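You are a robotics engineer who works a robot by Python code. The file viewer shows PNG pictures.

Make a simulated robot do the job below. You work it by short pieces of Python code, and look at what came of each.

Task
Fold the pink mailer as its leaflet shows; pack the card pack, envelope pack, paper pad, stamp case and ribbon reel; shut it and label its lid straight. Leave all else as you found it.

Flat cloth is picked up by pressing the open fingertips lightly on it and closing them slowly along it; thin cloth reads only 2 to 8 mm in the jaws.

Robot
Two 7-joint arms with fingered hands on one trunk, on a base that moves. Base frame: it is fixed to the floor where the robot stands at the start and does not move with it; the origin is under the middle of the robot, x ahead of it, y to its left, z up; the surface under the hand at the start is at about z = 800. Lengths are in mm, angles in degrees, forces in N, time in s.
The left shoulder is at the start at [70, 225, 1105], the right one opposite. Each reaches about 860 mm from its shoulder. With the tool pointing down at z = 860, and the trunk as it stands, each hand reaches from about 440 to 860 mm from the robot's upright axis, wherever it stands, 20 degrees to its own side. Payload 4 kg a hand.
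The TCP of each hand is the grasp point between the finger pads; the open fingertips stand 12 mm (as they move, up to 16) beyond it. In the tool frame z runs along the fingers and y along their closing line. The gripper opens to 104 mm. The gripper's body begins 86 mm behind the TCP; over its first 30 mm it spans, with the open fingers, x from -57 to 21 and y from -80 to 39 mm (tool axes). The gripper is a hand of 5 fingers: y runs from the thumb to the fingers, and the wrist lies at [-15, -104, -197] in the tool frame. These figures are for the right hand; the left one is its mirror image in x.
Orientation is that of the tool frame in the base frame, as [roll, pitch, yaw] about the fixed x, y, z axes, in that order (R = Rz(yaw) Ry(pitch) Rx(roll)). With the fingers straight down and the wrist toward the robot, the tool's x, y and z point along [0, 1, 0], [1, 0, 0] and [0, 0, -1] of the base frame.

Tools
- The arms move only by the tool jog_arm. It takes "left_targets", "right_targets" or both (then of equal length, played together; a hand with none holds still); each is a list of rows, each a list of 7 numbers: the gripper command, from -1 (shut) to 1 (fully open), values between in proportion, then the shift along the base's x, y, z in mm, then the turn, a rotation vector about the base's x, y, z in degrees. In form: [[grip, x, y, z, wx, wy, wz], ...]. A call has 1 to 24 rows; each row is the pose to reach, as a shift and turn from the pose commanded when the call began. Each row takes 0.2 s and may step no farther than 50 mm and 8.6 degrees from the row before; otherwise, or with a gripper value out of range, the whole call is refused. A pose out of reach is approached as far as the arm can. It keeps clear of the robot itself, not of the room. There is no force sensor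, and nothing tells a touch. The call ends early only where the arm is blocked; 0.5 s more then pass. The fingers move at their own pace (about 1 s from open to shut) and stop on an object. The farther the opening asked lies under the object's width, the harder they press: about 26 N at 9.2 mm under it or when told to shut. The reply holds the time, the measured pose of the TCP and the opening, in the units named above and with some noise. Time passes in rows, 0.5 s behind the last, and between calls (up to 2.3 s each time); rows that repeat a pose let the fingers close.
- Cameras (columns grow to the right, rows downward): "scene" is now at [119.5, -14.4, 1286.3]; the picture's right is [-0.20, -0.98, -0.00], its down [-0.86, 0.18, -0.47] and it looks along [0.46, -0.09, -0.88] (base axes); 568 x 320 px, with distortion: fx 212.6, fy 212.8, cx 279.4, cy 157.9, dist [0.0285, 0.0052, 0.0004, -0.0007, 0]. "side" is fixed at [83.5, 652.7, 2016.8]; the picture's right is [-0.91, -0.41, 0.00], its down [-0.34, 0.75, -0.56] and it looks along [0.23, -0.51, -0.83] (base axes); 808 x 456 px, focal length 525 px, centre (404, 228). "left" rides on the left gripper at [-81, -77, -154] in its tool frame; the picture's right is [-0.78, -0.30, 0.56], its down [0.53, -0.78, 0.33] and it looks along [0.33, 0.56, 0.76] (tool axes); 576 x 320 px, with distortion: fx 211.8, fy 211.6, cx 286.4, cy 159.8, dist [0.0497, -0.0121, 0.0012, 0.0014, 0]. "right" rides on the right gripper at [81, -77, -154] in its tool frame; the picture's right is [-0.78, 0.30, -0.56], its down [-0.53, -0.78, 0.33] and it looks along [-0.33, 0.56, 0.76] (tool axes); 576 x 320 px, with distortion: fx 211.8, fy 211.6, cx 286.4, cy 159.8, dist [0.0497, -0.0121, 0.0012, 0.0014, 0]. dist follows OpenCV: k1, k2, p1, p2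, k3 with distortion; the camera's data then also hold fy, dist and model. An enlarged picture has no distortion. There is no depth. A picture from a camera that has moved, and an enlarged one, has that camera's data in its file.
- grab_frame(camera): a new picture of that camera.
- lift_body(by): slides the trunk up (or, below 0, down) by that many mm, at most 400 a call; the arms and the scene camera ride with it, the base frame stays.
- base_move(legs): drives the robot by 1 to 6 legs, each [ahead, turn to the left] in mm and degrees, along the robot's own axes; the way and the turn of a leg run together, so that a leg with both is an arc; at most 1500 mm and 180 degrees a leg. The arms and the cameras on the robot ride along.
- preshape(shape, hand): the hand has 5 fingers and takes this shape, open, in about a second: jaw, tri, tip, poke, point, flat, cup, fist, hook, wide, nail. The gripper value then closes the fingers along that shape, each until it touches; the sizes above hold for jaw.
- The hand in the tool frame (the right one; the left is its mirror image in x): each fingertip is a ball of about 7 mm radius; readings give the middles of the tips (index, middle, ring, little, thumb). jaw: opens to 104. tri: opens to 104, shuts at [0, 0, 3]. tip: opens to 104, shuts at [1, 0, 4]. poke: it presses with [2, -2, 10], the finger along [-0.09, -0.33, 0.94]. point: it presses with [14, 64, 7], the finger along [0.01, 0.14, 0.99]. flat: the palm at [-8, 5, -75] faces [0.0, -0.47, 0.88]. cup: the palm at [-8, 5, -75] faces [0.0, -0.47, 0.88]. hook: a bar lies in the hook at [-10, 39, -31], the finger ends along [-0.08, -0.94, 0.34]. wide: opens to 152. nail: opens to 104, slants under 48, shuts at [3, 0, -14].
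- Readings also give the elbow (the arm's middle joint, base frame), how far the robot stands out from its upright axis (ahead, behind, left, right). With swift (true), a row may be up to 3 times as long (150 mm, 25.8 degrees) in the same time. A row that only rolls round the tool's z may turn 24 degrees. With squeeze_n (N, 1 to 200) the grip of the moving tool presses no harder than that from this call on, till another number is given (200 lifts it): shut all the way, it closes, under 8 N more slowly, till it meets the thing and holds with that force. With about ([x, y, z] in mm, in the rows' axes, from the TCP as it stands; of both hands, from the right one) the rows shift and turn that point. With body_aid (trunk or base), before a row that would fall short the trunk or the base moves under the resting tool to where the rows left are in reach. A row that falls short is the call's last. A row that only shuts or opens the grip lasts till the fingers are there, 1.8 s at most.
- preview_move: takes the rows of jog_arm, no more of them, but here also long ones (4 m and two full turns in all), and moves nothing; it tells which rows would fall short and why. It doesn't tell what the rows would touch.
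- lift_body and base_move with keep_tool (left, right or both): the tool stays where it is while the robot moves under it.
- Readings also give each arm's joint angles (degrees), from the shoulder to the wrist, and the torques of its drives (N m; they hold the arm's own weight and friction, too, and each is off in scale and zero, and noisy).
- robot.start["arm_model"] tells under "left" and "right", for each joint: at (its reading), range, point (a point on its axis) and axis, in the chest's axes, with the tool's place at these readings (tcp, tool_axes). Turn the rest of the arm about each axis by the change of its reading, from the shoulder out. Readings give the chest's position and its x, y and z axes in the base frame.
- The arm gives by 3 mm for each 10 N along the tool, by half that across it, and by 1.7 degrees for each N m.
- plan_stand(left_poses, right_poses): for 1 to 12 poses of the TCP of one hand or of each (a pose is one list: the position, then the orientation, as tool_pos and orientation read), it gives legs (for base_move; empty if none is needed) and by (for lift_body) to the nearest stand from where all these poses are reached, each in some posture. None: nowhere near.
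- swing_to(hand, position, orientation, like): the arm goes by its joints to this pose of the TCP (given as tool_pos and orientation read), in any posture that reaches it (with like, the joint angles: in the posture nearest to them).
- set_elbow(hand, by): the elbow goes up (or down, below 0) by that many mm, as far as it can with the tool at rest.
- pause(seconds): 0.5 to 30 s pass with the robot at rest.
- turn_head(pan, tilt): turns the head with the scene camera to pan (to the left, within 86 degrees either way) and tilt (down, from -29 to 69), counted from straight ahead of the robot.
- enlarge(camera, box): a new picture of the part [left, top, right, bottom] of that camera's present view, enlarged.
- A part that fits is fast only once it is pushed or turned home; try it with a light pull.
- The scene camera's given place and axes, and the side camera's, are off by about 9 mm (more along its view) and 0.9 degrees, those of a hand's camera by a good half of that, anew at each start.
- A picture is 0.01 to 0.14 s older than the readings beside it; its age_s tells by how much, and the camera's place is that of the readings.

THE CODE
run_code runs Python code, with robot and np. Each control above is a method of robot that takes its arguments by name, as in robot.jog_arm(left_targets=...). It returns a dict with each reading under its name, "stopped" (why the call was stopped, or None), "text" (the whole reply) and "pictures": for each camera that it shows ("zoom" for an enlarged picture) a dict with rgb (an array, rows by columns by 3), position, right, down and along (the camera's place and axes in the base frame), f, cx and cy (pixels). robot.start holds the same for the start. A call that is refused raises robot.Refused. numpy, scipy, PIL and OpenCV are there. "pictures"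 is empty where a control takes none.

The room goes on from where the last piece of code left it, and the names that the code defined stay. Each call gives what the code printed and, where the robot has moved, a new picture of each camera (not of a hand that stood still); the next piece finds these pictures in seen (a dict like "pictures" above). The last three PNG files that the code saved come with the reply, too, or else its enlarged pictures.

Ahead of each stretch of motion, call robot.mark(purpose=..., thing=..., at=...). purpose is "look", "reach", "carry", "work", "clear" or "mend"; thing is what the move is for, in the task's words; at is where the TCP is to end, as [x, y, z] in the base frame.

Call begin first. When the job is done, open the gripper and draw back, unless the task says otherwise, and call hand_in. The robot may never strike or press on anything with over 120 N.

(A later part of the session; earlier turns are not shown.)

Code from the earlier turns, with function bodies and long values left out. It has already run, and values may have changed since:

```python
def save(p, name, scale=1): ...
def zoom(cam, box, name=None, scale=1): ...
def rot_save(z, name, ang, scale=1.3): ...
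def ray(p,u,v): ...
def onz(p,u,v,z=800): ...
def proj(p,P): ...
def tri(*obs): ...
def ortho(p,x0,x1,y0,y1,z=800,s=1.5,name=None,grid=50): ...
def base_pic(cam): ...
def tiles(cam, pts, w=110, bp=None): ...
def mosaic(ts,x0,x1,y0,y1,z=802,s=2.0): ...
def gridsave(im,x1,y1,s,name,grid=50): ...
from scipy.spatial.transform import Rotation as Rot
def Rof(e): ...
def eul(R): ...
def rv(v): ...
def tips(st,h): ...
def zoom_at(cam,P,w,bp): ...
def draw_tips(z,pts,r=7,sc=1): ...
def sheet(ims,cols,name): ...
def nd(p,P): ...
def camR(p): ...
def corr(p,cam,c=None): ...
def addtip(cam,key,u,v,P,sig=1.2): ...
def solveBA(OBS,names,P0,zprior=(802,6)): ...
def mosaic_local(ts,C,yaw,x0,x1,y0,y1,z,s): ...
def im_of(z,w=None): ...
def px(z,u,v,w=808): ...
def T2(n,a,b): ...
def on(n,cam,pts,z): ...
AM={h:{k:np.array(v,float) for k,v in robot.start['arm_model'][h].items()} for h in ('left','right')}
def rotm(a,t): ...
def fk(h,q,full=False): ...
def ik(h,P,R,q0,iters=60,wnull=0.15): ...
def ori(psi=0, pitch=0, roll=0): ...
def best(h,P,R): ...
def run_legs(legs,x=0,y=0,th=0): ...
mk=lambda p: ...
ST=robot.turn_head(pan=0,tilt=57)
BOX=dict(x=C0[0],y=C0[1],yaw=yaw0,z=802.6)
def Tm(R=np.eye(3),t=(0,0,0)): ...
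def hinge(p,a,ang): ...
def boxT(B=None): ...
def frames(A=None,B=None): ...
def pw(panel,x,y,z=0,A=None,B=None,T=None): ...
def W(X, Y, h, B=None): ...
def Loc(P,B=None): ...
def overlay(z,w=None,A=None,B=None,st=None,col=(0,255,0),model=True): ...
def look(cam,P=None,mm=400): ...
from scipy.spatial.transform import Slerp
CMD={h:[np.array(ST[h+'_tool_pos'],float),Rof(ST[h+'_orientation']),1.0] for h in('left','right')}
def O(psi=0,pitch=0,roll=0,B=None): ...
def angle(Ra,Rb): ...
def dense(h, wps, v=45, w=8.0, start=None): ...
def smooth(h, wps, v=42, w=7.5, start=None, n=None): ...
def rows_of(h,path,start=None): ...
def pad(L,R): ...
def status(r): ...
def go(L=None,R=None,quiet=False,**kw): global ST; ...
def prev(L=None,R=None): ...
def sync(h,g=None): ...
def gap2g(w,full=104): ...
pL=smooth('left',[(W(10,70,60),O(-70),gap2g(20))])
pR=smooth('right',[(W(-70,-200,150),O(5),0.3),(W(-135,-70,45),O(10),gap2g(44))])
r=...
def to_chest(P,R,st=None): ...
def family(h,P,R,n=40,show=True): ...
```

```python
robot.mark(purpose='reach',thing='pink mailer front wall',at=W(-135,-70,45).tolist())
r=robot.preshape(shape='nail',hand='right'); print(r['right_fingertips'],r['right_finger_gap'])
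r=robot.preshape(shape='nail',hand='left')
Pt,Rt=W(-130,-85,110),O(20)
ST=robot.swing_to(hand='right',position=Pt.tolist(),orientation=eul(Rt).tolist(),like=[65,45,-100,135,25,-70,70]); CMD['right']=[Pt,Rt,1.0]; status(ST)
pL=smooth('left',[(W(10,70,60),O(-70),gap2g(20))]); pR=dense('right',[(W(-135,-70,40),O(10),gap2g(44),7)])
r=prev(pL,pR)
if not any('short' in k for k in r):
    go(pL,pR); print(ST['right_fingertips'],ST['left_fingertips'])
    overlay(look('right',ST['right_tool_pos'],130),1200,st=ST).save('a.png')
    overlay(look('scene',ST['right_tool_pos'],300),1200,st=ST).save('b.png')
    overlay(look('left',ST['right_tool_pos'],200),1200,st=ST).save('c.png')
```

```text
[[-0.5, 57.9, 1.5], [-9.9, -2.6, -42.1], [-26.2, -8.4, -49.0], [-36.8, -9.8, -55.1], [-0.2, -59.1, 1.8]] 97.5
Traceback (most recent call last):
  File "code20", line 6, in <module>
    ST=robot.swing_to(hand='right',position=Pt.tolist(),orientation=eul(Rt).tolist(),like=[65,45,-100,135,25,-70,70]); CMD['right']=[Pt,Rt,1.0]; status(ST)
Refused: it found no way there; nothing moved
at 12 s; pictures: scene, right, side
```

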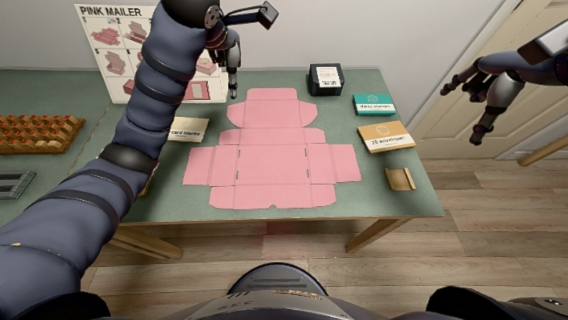

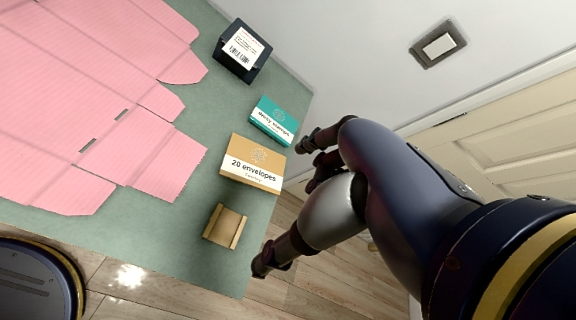

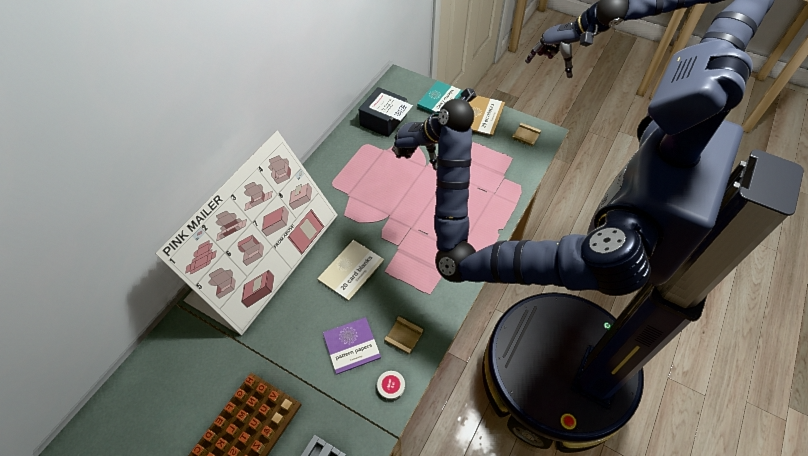

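```python
ST=r
print(r['text'][:1500])
for P,R in ((W(-130,-85,110),O(20)),(W(-100,-130,100),O(40))):
    print('--'); family('right',P,R,30)
for psi in (25,45):
    pR=smooth('right',[(W(-60,-230,150),O(psi),0.3),(W(-135,-70,45),O(psi),gap2g(44)),(W(-135,-70,0),None,None)]); prev(None,pR)
```

```text
time_s: 11.8
left_tool_pos: [421.0, -151.0, 1056.8]
left_orientation: [180.0, 0.0, 84.0]
left_finger_gap: 101.7
left_shape: nail
left_fingertips: [[0.1, 55.8, 2.9], [9.5, -3.6, -42.6], [24.6, -5.8, -50.0], [35.8, -9.5, -54.9], [0.1, -59.3, 2.6]]
left_joint angles: [56.8, 11.6, -32.8, 106.0, 22.3, -115.5, 38.8]
left_joint torques: [16.09, -1.21, 3.79, 2.64, -0.46, 0.68, 0.11]
left_elbow: [223.1, 62.2, 1021.5]
right_tool_pos: [209.5, -556.8, 1102.3]
right_orientation: [-180.0, 0.1, 83.8]
right_finger_gap: 97.4
right_shape: nail
right_fingertips: [[-0.5, 57.9, 1.5], [-9.0, -3.2, -47.0], [-24.7, -6.7, -55.0], [-36.3, -9.0, -61.8], [-0.2, -60.3, 1.8]]
right_joint angles: [17.0, 124.5, -8.5, 134.8, 94.7, -45.9, 46.6]
right_joint torques: [4.5, 8.64, 5.25, -3.43, -0.35, 0.48, 0.01]
right_elbow: [-170.1, -681.7, 1368.9]
trunk travel left (down, up): [-682.0, 258.0]
robot x, y, heading: [-156.4, -181.3, -6.2]
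stands out: [635.0, 270.0, 349.0, 580.0]
chest position: [-154.6, -180.2, 1187.5]
chest axes: [[0.9942, -0.1073, -0.0001], [0.1073, 0.9942, 0.0001], [0.0001, -0.0001, 1.0]]
head pan, tilt: [-0.1, 57.0]
--
--
   [   5.    8.   -9.  139. -153.  107.  166.] m 5 elb [ 120. -265. -324.]
   [   7.   17.  -13.  139.   32. -102.   -5.] m 5 elb [ 129. -316. -312.]
   [  14.   34.  -25.  139. -140.   90. -169.] m 3 elb [ 154. -405. -264.]
   [ 15.  37. -27. 139.  41. -89.  13.] m 5 elb [ 159. -415. -255.]
   [ 108.   52. -132.  139.   36.  -43.   69.] m 5 elb [ 277. -478.   52.]
   [ -57.  141.   29.  139. -159.   34.  -84.] m 5 elb [ 300. -424.  129.]
   [-56. 143.  27. 139.  19. -33.  99.] m 4 elb [ 302. -417.  136.]
right hand would fall short: row 9, 10, 11, 12 (row 9: joint 1, 2, 4 at its end (1 is at the shoulder); short by 12.0 mm and 0.0 degrees; another posture of the arm reaches the last pose; with body_aid the robot looks for a place from which the rows are in reach)
right fingertips at the last pose, as now bent (base frame): [[240.0, -263.0, 798.0], [184.0, -292.0, 847.0], [187.0, -308.0, 855.0], [189.0, -319.0, 862.0], [128.0, -302.0, 798.0]]
right hand would fall short: row 11, 12, 13 (row 11: joint 1, 2 at its end (1 is at the shoulder); short by 17.0 mm and 0.0 degrees; another posture of the arm reaches the last pose; with body_aid the robot looks for a place from which the rows are in reach)
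right fingertips at the last pose, as now bent (base frame): [[230.0, -245.0, 798.0], [188.0, -292.0, 847.0], [196.0, -306.0, 855.0], [201.0, -316.0, 862.0], [139.0, -320.0, 798.0]]
at 14 s; pictures: scene, side
```

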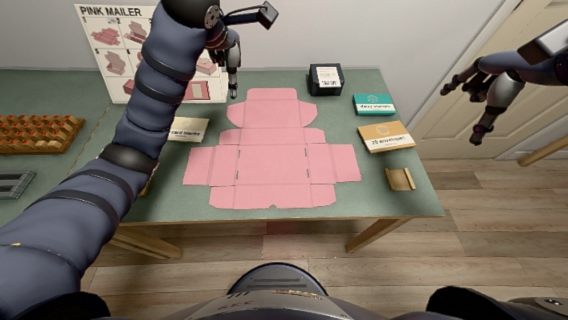

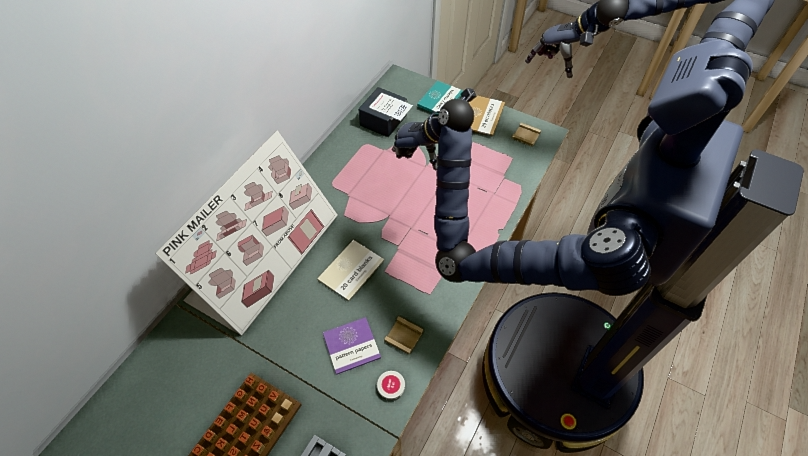

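```python
Pt,Rt=W(-80,-150,95),O(35,8)
sol=family('right',Pt,Rt,30)
cand=[s for s in sol if abs(s[0][4])<100 and s[0][1]<90 and s[0][5]<0]
q=min(cand,key=lambda s:abs(s[2][2]+150))[0]; print(q)
ST=robot.swing_to(hand='right',position=Pt.tolist(),orientation=eul(Rt).tolist(),like=[float(a) for a in q]); CMD['right']=[Pt,Rt,1.0]; status(ST)
pL=smooth('left',[(W(10,70,60),O(-70),gap2g(20))]); pR=dense('right',[(W(-135,-70,35),O(15),gap2g(44),7)])
r=prev(pL,pR)
if not any('short' in k for k in r):
    go(pL,pR); print(ST['right_fingertips'],ST['left_fingertips'])
    overlay(look('right',ST['right_tool_pos'],130),1200,st=ST).save('a.png')
    overlay(look('scene',ST['right_tool_pos'],300),1200,st=ST).save('b.png')
    overlay(look('left',ST['right_tool_pos'],200),1200,st=ST).save('c.png')
```

```text
[ -0.  11.  -3. 139.  30. -94. -14.] m 5 elb [  87. -284. -325.]
   [  -0.   13.   -4.  139. -149.   93.  168.] m 4 elb [  88. -297. -322.]
   [  3.  32. -15. 139.  36. -81.   5.] m 5 elb [ 105. -398. -280.]
   [   6.   39.  -19.  139. -143.   76. -169.] m 3 elb [ 114. -428. -257.]
   [  93.   64. -121.  139.   24.  -44.   68.] m 5 elb [ 231. -513.   -1.]
   [-64. 129.  31. 139.   9. -38.  96.] m 2 elb [ 271. -475.   80.]
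   [-55. 144.  17. 139.  -8. -38. 124.] m 3 elb [ 302. -414.  141.]
[  3.14  32.4  -14.57 139.04  36.46 -80.87   5.1 ]
left loc [ 88.2  82.3 256.2] err [ 0.   0.  -0.1] dang 0.0 gap 101.7 nail q [57, 12, -33, 106, 22, -116, 39] elb [-127.  275.  222.]
   index [144.   81.8 253.2] middle [ 84.6  91.1 303.4] thumb [ 28.   83.7 254.3]
right loc [ -79.7 -150.2   94.2] err [ 0.3 -0.2 -0.8] dang 0.2 gap 97.4 nail q [5, 37, -18, 139, 37, -78, 10] elb [-376. -420.  124.]
   index [ -32.3 -117.5  100.7] middle [ -82.4 -163.2  140.3] thumb [-128.2 -184.6   84.1]
t 19.7 chest [-154.6, -180.2, 1187.4] stopped None
every row is in reach
left fingertips at the last pose, as now bent (base frame): [[356.0, -210.0, 858.0], [350.0, -150.0, 908.0], [365.0, -143.0, 916.0], [375.0, -138.0, 922.0], [327.0, -98.0, 859.0]]
right fingertips at the last pose, as now bent (base frame): [[242.0, -272.0, 834.0], [182.0, -291.0, 883.0], [182.0, -308.0, 891.0], [182.0, -319.0, 898.0], [125.0, -292.0, 834.0]]
left loc [ 9.7 70.1 61.1] err [-0.3  0.1  1.1] dang 0.3 gap 23.2 nail q [32, 27, -35, 105, 59, -81, -25] elb [-234.  363.  143.]
   index [12.5 53.  74.6] middle [ 17.   75.9 108.1] thumb [ 1.3 89.4 76.1]
right loc [-133.3  -70.9   36.2] err [ 1.7 -0.9  1.2] dang 0.3 gap 44.1 nail q [0, 18, -41, 138, -4, -94, 29] elb [-399. -313.   68.]
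   index [-106.   -61.3   50. ] middle [-133.9  -80.3   83.2] thumb [-162.1  -77.6   51.3]
t 22.6 chest [-154.7, -180.0, 1187.5] stopped None
[[2.1, 28.8, -13.9], [-9.0, -3.2, -47.0], [-24.7, -6.7, -55.0], [-35.4, -7.9, -62.3], [1.0, -29.6, -15.0]] [[-3.3, 17.0, -13.4], [8.7, -2.7, -47.0], [24.9, -6.3, -56.1], [35.9, -8.1, -61.5], [-1.3, -21.0, -15.1]]
at 23 s; pictures: scene, right, left, side, a.png, b.png, c.png
```

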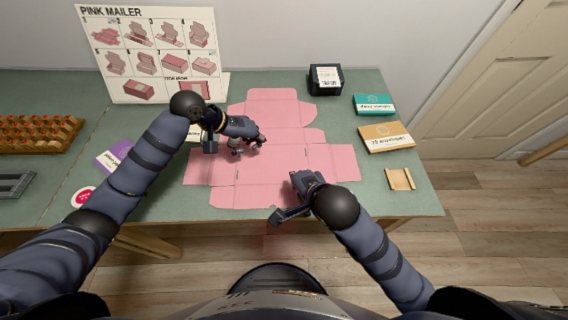

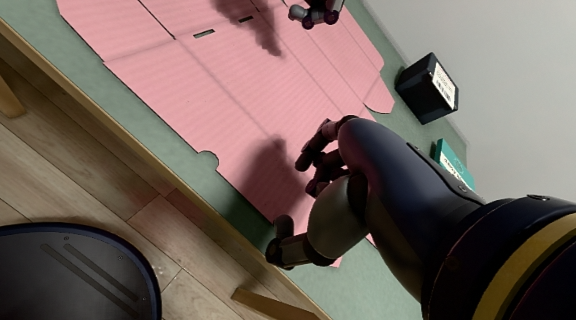

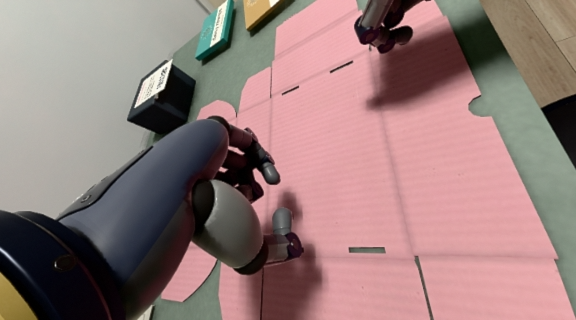

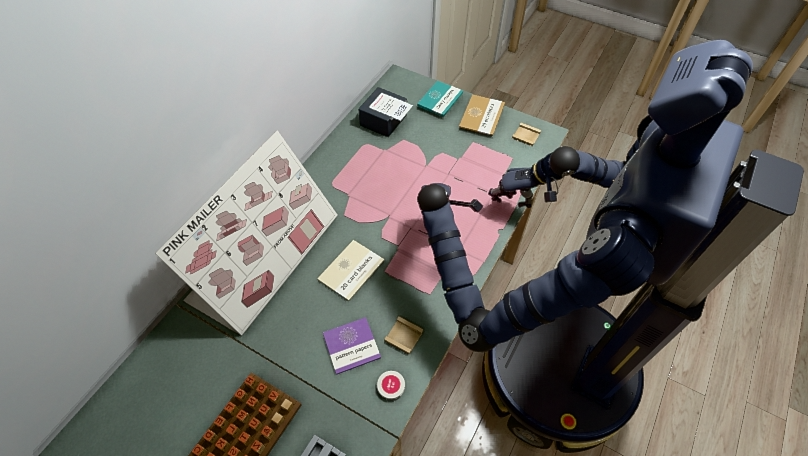

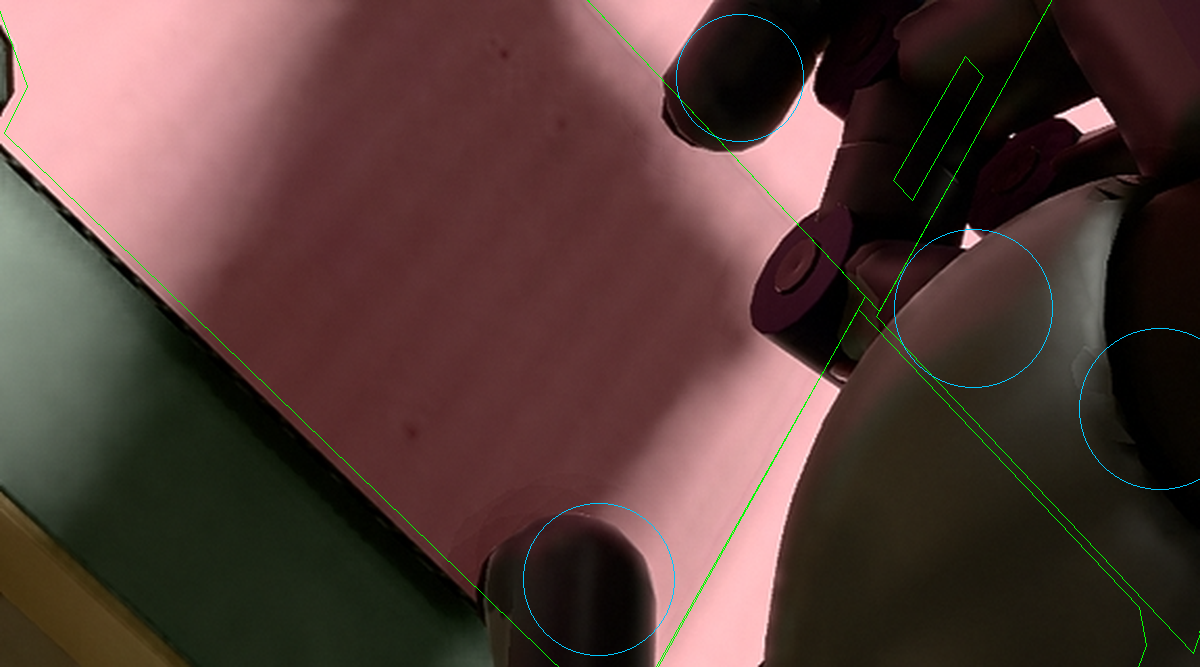

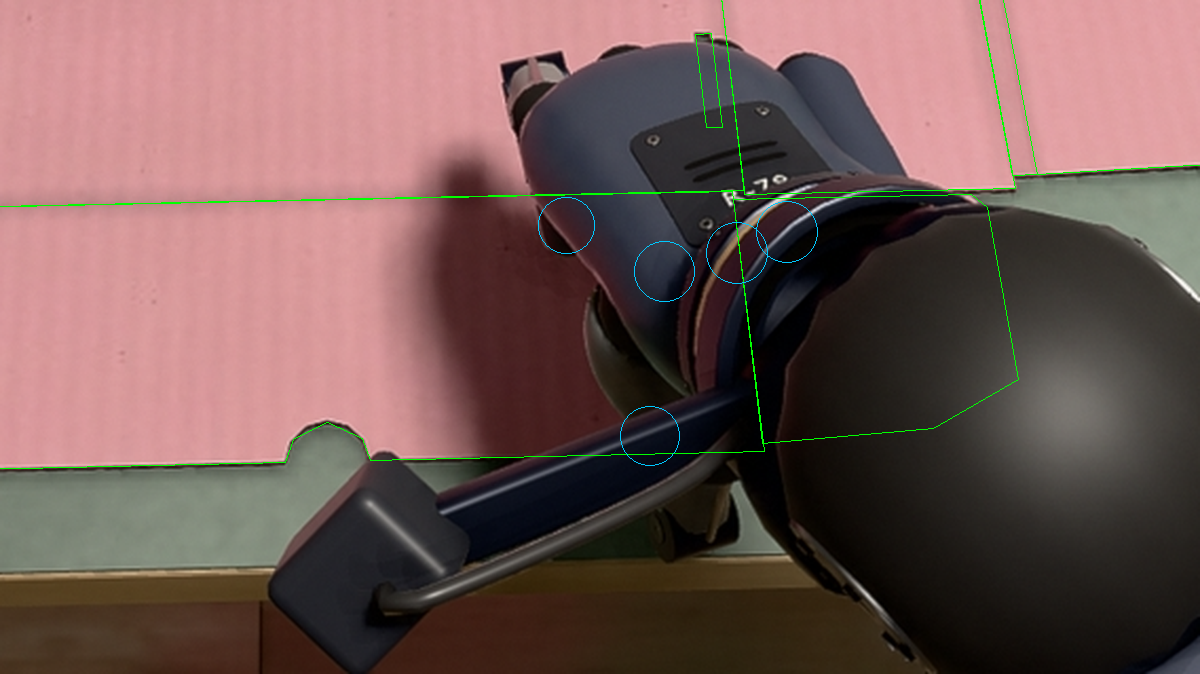

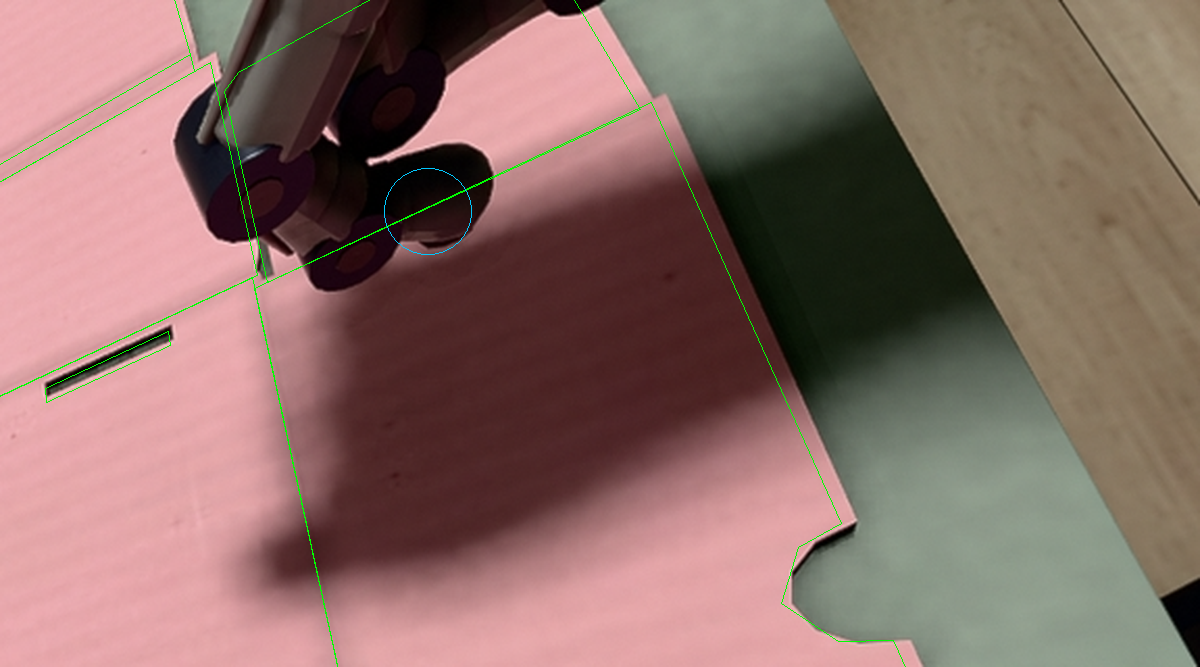

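```python
def gam(z,g=0.5):
    q=dict(z); q['rgb']=(255*(z['rgb']/255.)**g).astype(np.uint8); return q
TL,TR=tips(ST,'left'),tips(ST,'right')
ims=[overlay(gam(look(c,P,mm)),800,st=ST,model=False) for c,P,mm in (('right',TR[4],80),('right',TR[0],100),('left',(TL[4]+TL[0])/2,130),('right',(TL[4]+TL[0])/2,130))]
sheet(ims,2,'a.png')
ims=[overlay(gam(look(c,P,mm)),800,st=ST,model=False) for c,P,mm in (('side',(TR[4]+TR[0])/2,180),('scene',(TL[4]+TL[0])/2,150))]
sheet(ims,2,'b.png')
```

```text
at 23 s; pictures: a.png, b.png
```

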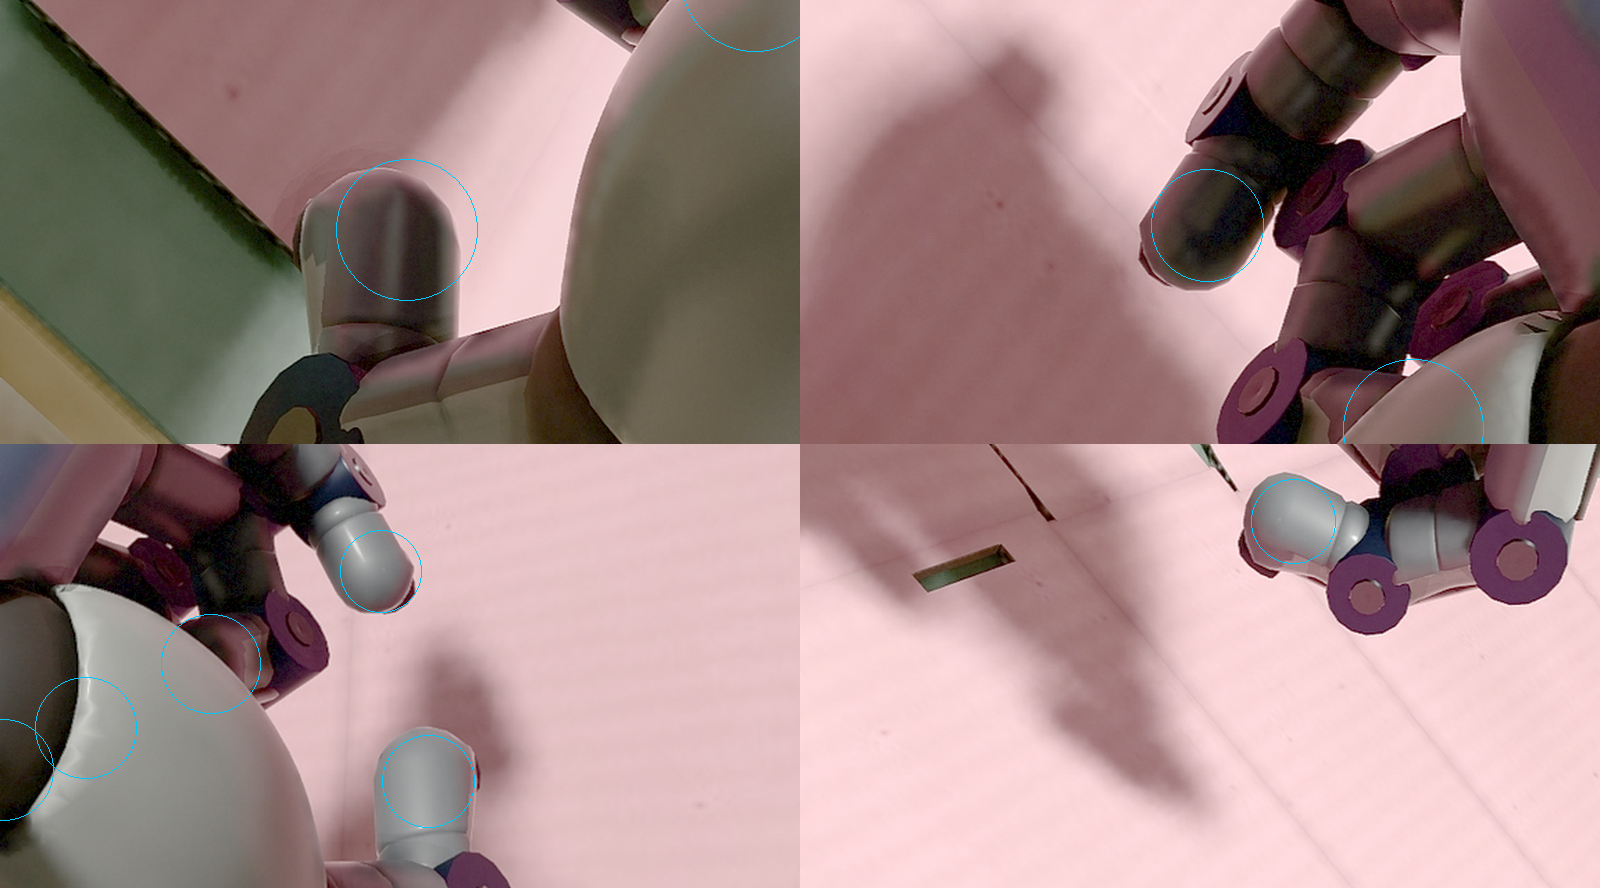

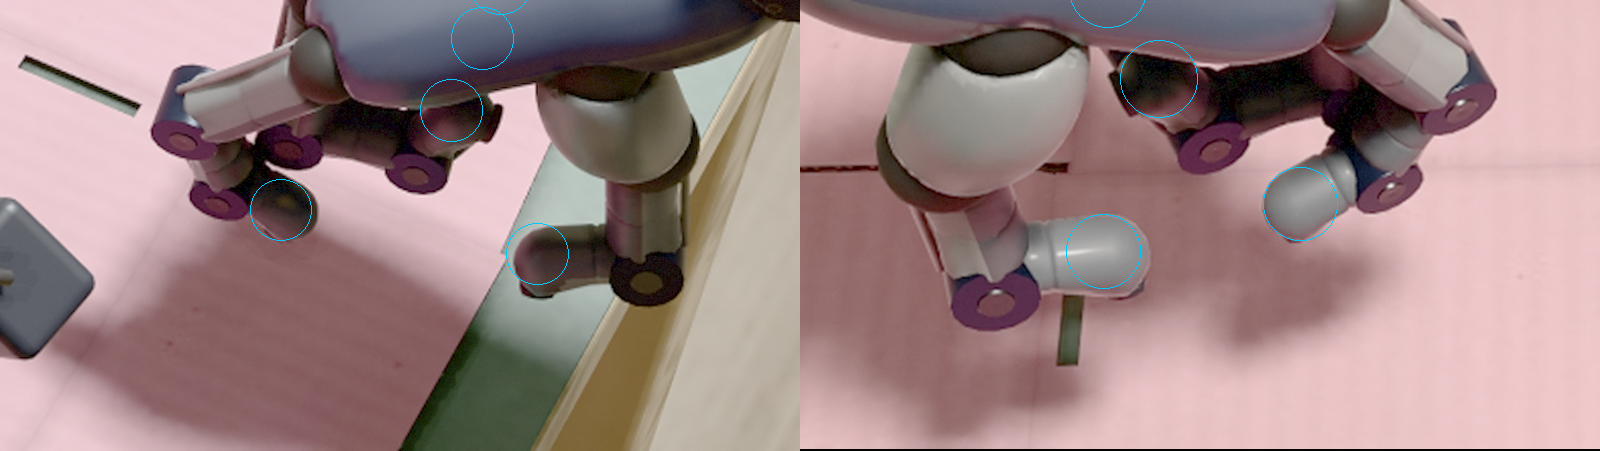

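```python
LOG=[]
_go=go
def go(L=None,R=None,quiet=False,**kw):
    ok=_go(L,R,quiet,**kw); LOG.append({k:v for k,v in ST.items() if k not in('pictures','text')}); return ok
def force(h,a,b):
    p,Rt,pts,ax=fk(h,b[h+'_joint angles'],True); J=np.cross(ax,(p-pts)/1000)
    dt=np.array(b[h+'_joint torques'])-np.array(a[h+'_joint torques'])
    w=np.array([1,1,1.5,1.5,4,4,4.]); F=np.linalg.lstsq(J*w[:,None],-dt*w,rcond=None)[0]
    return (np.array(b['chest axes']).T@F)@rv([0,0,BOX['yaw']]),dt
def at(Ppoint,R,ptool): return np.array(Ppoint)-R@np.array(ptool,float)
THR=np.array([0.7,-29.6,-15.0])
RR=O(12,6)
robot.mark(purpose='reach',thing='pink mailer front wall',at=at(W(-161,-72,9),RR,THR).tolist())
go(dense('left',[(W(20,65,3),O(-70),None,3)]),dense('right',[(at(W(-162,-72,14),RR,THR),RR,None,3)])); A0=ST
go(dense('left',[(W(20,65,-4.5),None,None,2)]),dense('right',[(at(W(-162,-72,8.5),RR,THR),RR,None,2)]))
for h in('left','right'): print(h,force(h,A0,ST),ST[h+'_fingertips'][0],ST[h+'_fingertips'][4])
TL,TR=tips(ST,'left'),tips(ST,'right')
sheet([overlay(gam(look(c,P,mm)),800,st=ST) for c,P,mm in (('right',TR[4],80),('side',TR[4],150),('left',(TL[4]+TL[0])/2,130),('scene',(TL[4]+TL[0])/2,150))],2,'a.png')
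```

```text
left loc [18.9 64.8  4. ] err [-1.1 -0.2  1. ] dang 0.4 gap 19.8 nail q [30, 25, -37, 98, 57, -74, -31] elb [-242.  349.  130.]
   index [22.5 47.5 17.8] middle [25.8 71.8 50.7] thumb [10.3 79.7 18.9]
right loc [-130.   -66.     2.6] err [1.5 0.2 0.4] dang 0.3 gap 44.0 nail q [-6, 20, -44, 134, -15, -80, 34] elb [-436. -325.   70.]
   index [-103.9  -58.2   19.5] middle [-136.2  -76.3   49. ] thumb [-160.6  -71.4   14.4]
t 23.7 chest [-154.5, -180.1, 1187.5] stopped None
left loc [21.4 65.9 -4.2] err [1.4 0.9 0.3] dang 0.4 gap 19.8 nail q [29, 25, -37, 97, 57, -73, -32] elb [-244.  350.  130.]
   index [25.  48.6  9.6] middle [28.2 72.9 42.5] thumb [12.8 80.9 10.7]
right loc [-131.4  -65.9   -3.8] err [ 0.2  0.3 -0.5] dang 0.3 gap 44.0 nail q [-7, 20, -44, 133, -15, -79, 35] elb [-437. -326.   71.]
   index [-105.2  -58.1   13.1] middle [-137.5  -76.2   42.6] thumb [-161.9  -71.4    8. ]
t 24.5 chest [-154.5, -180.0, 1187.5] stopped None
left (array([-0.13,  1.32,  1.38]), array([-0.36, -0.77, -0.7 ,  0.05,  0.02,  0.03, -0.05])) [-2.4, 17.5, -13.9] [-3.0, -17.0, -14.8]
right (array([-0.03,  0.11,  0.22]), array([-0.35, -0.24,  0.08, -0.11, -0.04, -0.04,  0.02])) [2.1, 28.8, -13.9] [1.0, -29.6, -15.0]
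at 25 s; pictures: scene, right, left, side, a.png
```

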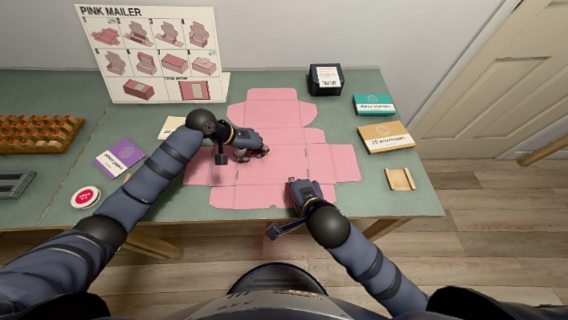

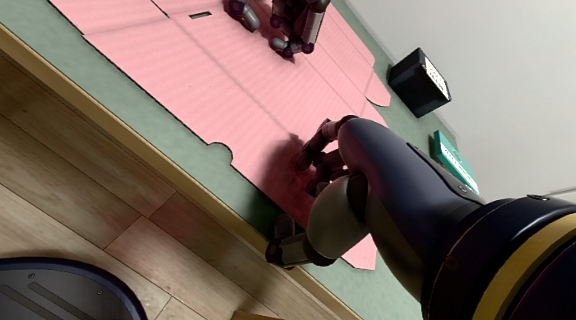

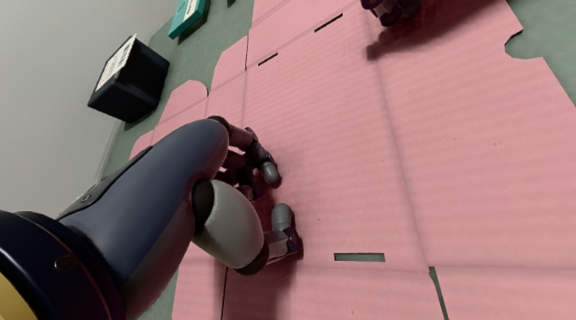

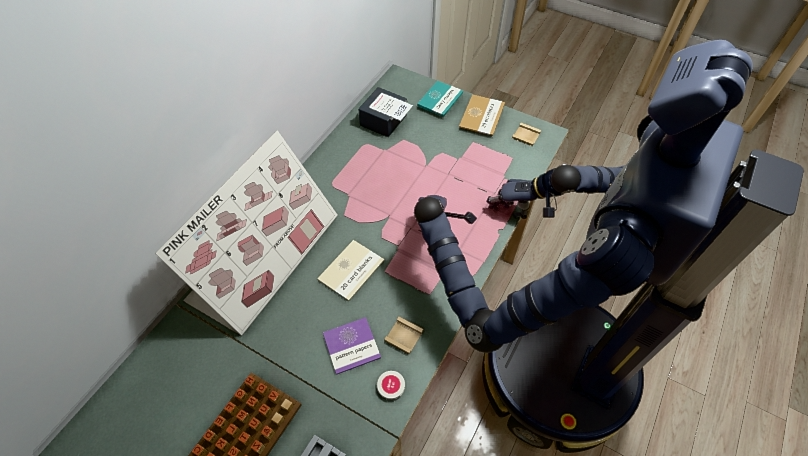

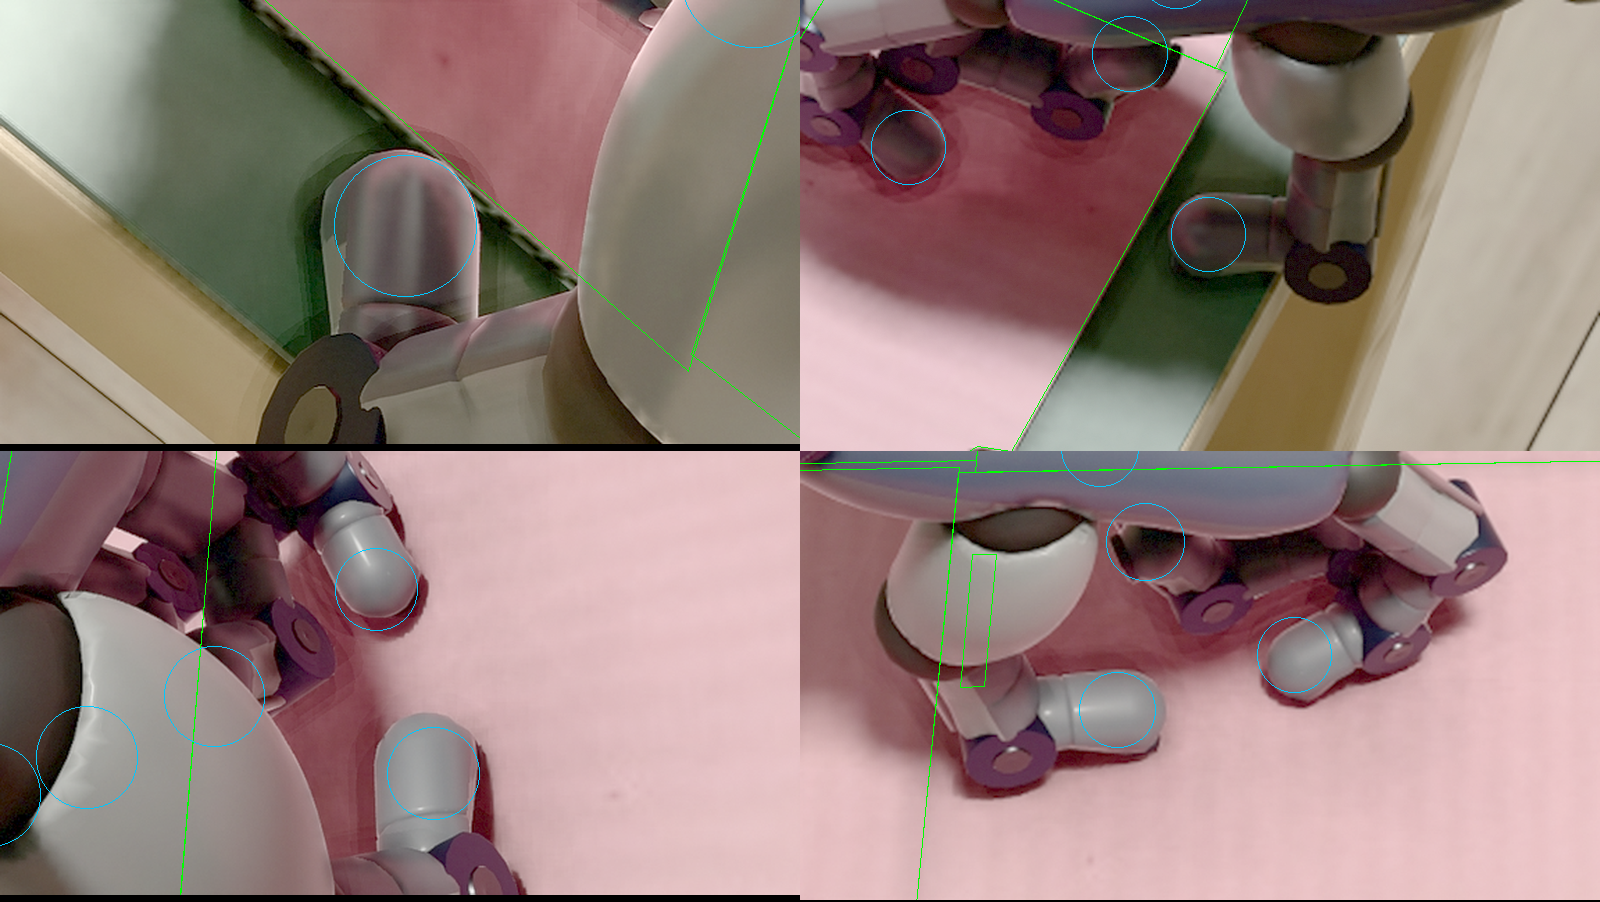

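```python
A1=ST
go(dense('left',[(CMD['left'][0]+[0,0,-2.5],None,None)]),dense('right',[(CMD['right'][0]+[0,0,-2.5],None,None)]))
for h in('left','right'): print(h,force(h,A0,ST),ST[h+'_fingertips'][0],ST[h+'_fingertips'][4])
```

```text
left loc [20.4 65.  -4.6] err [0.4 0.  2.4] dang 0.3 gap 20.4 nail q [29, 25, -37, 97, 57, -73, -32] elb [-245.  347.  129.]
   index [24.1 47.8  9.3] middle [27.2 72.2 42.1] thumb [11.9 80.  10.2]
right loc [-131.7  -65.9   -4.2] err [-0.1  0.4  1.6] dang 0.3 gap 43.9 nail q [-7, 20, -44, 133, -15, -79, 35] elb [-437. -326.   71.]
   index [-105.6  -58.1   12.7] middle [-137.8  -76.1   42.2] thumb [-162.2  -71.3    7.6]
t 25.2 chest [-155.4, -179.0, 1187.4] stopped None
left (array([0.26, 0.34, 4.44]), array([-1.75,  0.08, -1.46, -1.02, -0.28, -0.42, -0.12])) [-2.4, 17.5, -13.9] [-3.0, -17.0, -14.8]
right (array([-0.93, -0.14,  4.73]), array([-0.79, -0.41,  0.1 , -1.93,  0.2 , -0.48, -0.09])) [2.1, 28.8, -13.9] [1.0, -29.6, -15.0]
at 25 s; pictures: scene, side
```

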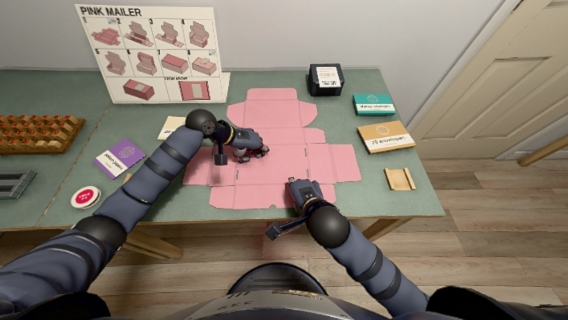

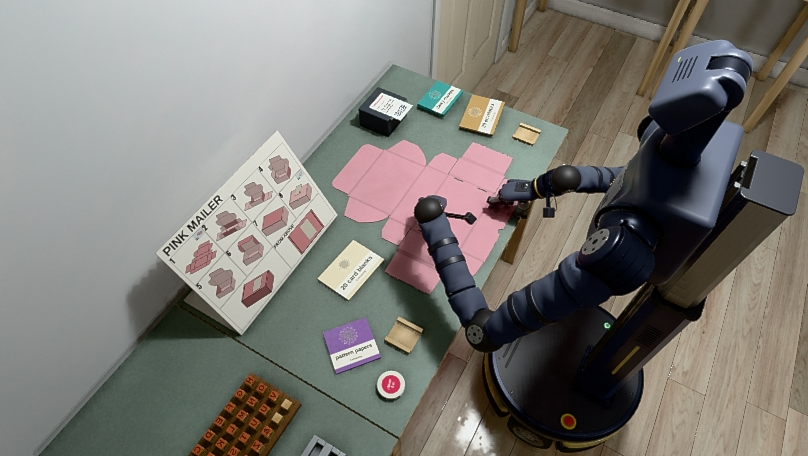

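```python
def dW(dx,dy,dz): return rv([0,0,BOX['yaw']])@np.array([dx,dy,dz],float)
A2=ST
robot.mark(purpose='work',thing='pink mailer front wall',at=(CMD['right'][0]+dW(9.5,0,0)).tolist())
go(dense('left',[(CMD['left'][0]+[0,0,-1.5],None,None)]),dense('right',[(CMD['right'][0]+dW(9.5,0,0.5),None,None,3)]))
for h in('left','right'): print(h,force(h,A0,ST),ST[h+'_fingertips'][0],ST[h+'_fingertips'][4])
TL,TR=tips(ST,'left'),tips(ST,'right')
sheet([overlay(gam(look(c,P,mm)),800,st=ST) for c,P,mm in (('right',TR[4],80),('side',TR[4],150),('left',W(-149,0,0),130),('scene',W(-149,30,0),250))],2,'a.png')
```

```text
left loc [20.9 64.9 -3.7] err [ 0.9 -0.1  4.8] dang 0.5 gap 19.3 nail q [29, 25, -37, 97, 57, -73, -32] elb [-248.  348.  132.]
   index [23.7 48.8 10.4] middle [27.5 72.3 43. ] thumb [11.9 80.7 11.1]
right loc [-123.7  -67.    -3. ] err [-1.7 -0.8  2.3] dang 0.2 gap 44.3 nail q [-6, 20, -43, 132, -14, -79, 34] elb [-433. -325.   73.]
   index [-97.6 -59.2  13.8] middle [-129.8  -77.3   43.4] thumb [-154.3  -72.5    8.8]
t 26.2 chest [-155.9, -179.0, 1187.3] stopped None
left (array([ 0.99, -0.13,  5.7 ]), array([-2.31,  0.28, -1.93, -1.59, -0.32, -0.74, -0.14])) [-2.7, 16.2, -14.0] [-3.1, -17.8, -14.9]
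right (array([-2.98, -0.32,  2.92]), array([ 0.25, -0.54,  0.64, -1.16, -0.23,  0.02,  0.01])) [2.1, 28.8, -13.9] [1.0, -29.6, -15.0]
at 26 s; pictures: scene, right, side, a.png
```

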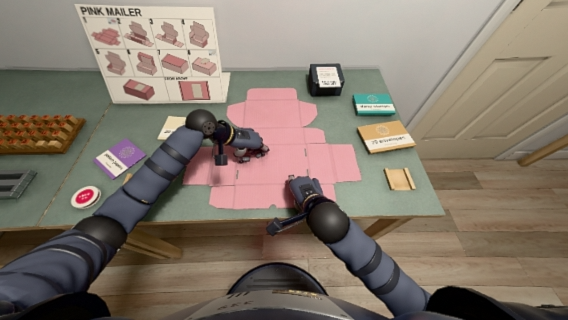

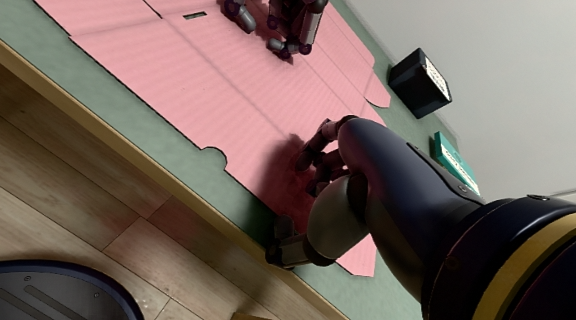

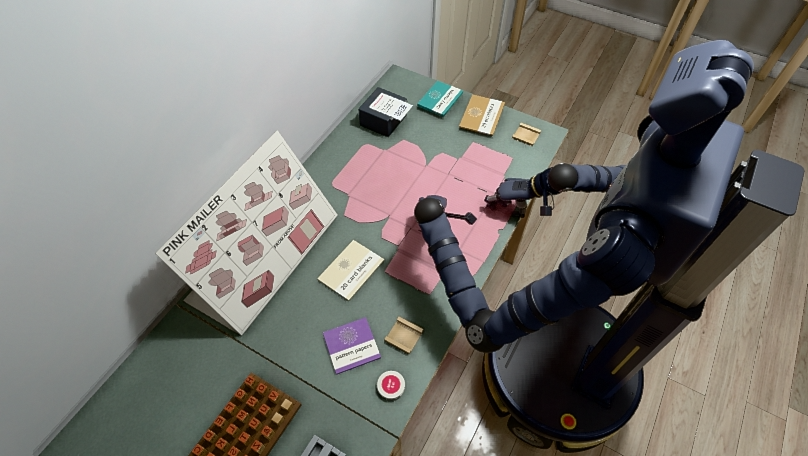

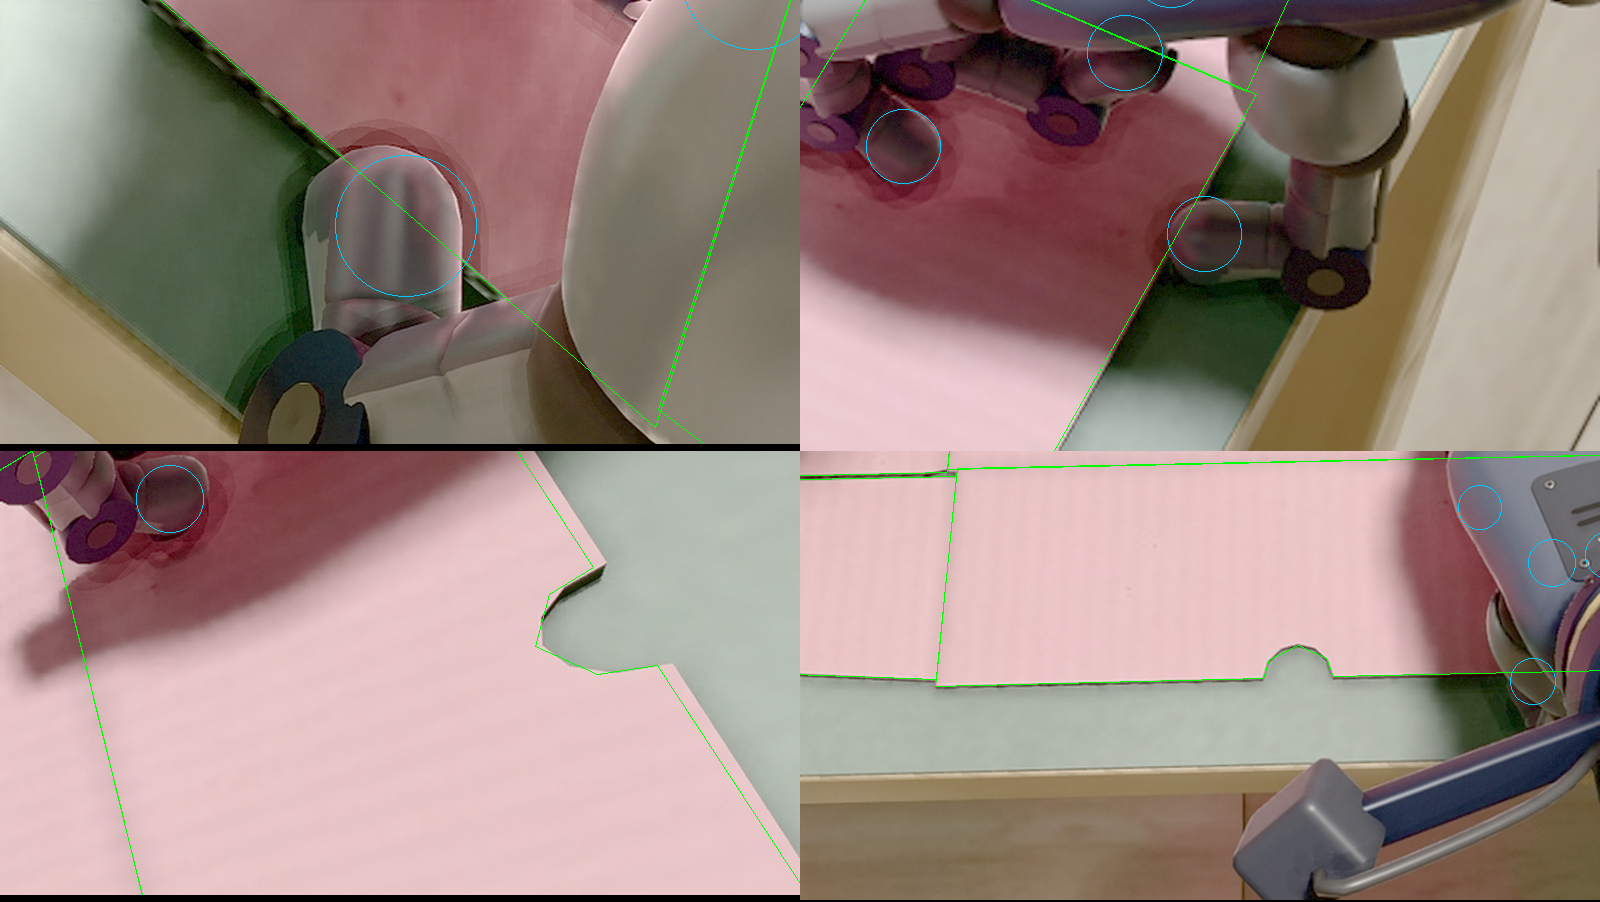

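```python
def arcF(phi,r=72.2,off=(-5.5,6.3),Y=-72):
    p=np.radians(phi); return W(-74.3-r*np.cos(p)+off[0],Y,1.0+r*np.sin(p)+off[1])
path=[(at(W(-151.5,-72,6.8),RR,THR),RR,None)]+[(at(arcF(f,r=71.8),RR,THR),RR,None) for f in (3,7,12,17)]
go(None,dense('right',path))
print(force('right',A0,ST))
TL,TR=tips(ST,'left'),tips(ST,'right')
sheet([overlay(gam(look(c,P,mm)),800,st=ST) for c,P,mm in (('right',TR[4],100),('side',TR[4],150),('left',W(-149,0,0),230),('scene',W(-149,30,0),350))],2,'a.png')
```

```text
left loc [21.1 65.1 -3.6] err [1.1 0.1 4.9] dang 0.5 gap 19.7 nail q [29, 25, -37, 97, 57, -73, -32] elb [-248.  348.  132.]
   index [24.  48.2 10.2] middle [27.7 72.5 43.1] thumb [12.1 80.9 11.2]
right loc [-117.6  -67.2   15.6] err [ 0.4 -1.  -0.9] dang 0.3 gap 44.0 nail q [-3, 18, -42, 135, -12, -83, 33] elb [-421. -320.   70.]
   index [-91.5 -59.4  32.5] middle [-123.7  -77.5   62. ] thumb [-148.1  -72.7   27.4]
t 27.7 chest [-155.4, -178.9, 1187.3] stopped None
(array([ 0.21,  0.19, -0.29]), array([ 0.92, -1.02,  0.5 , -0.04,  0.13, -0.18, -0.03]))
at 28 s; pictures: scene, right, side, a.png
```

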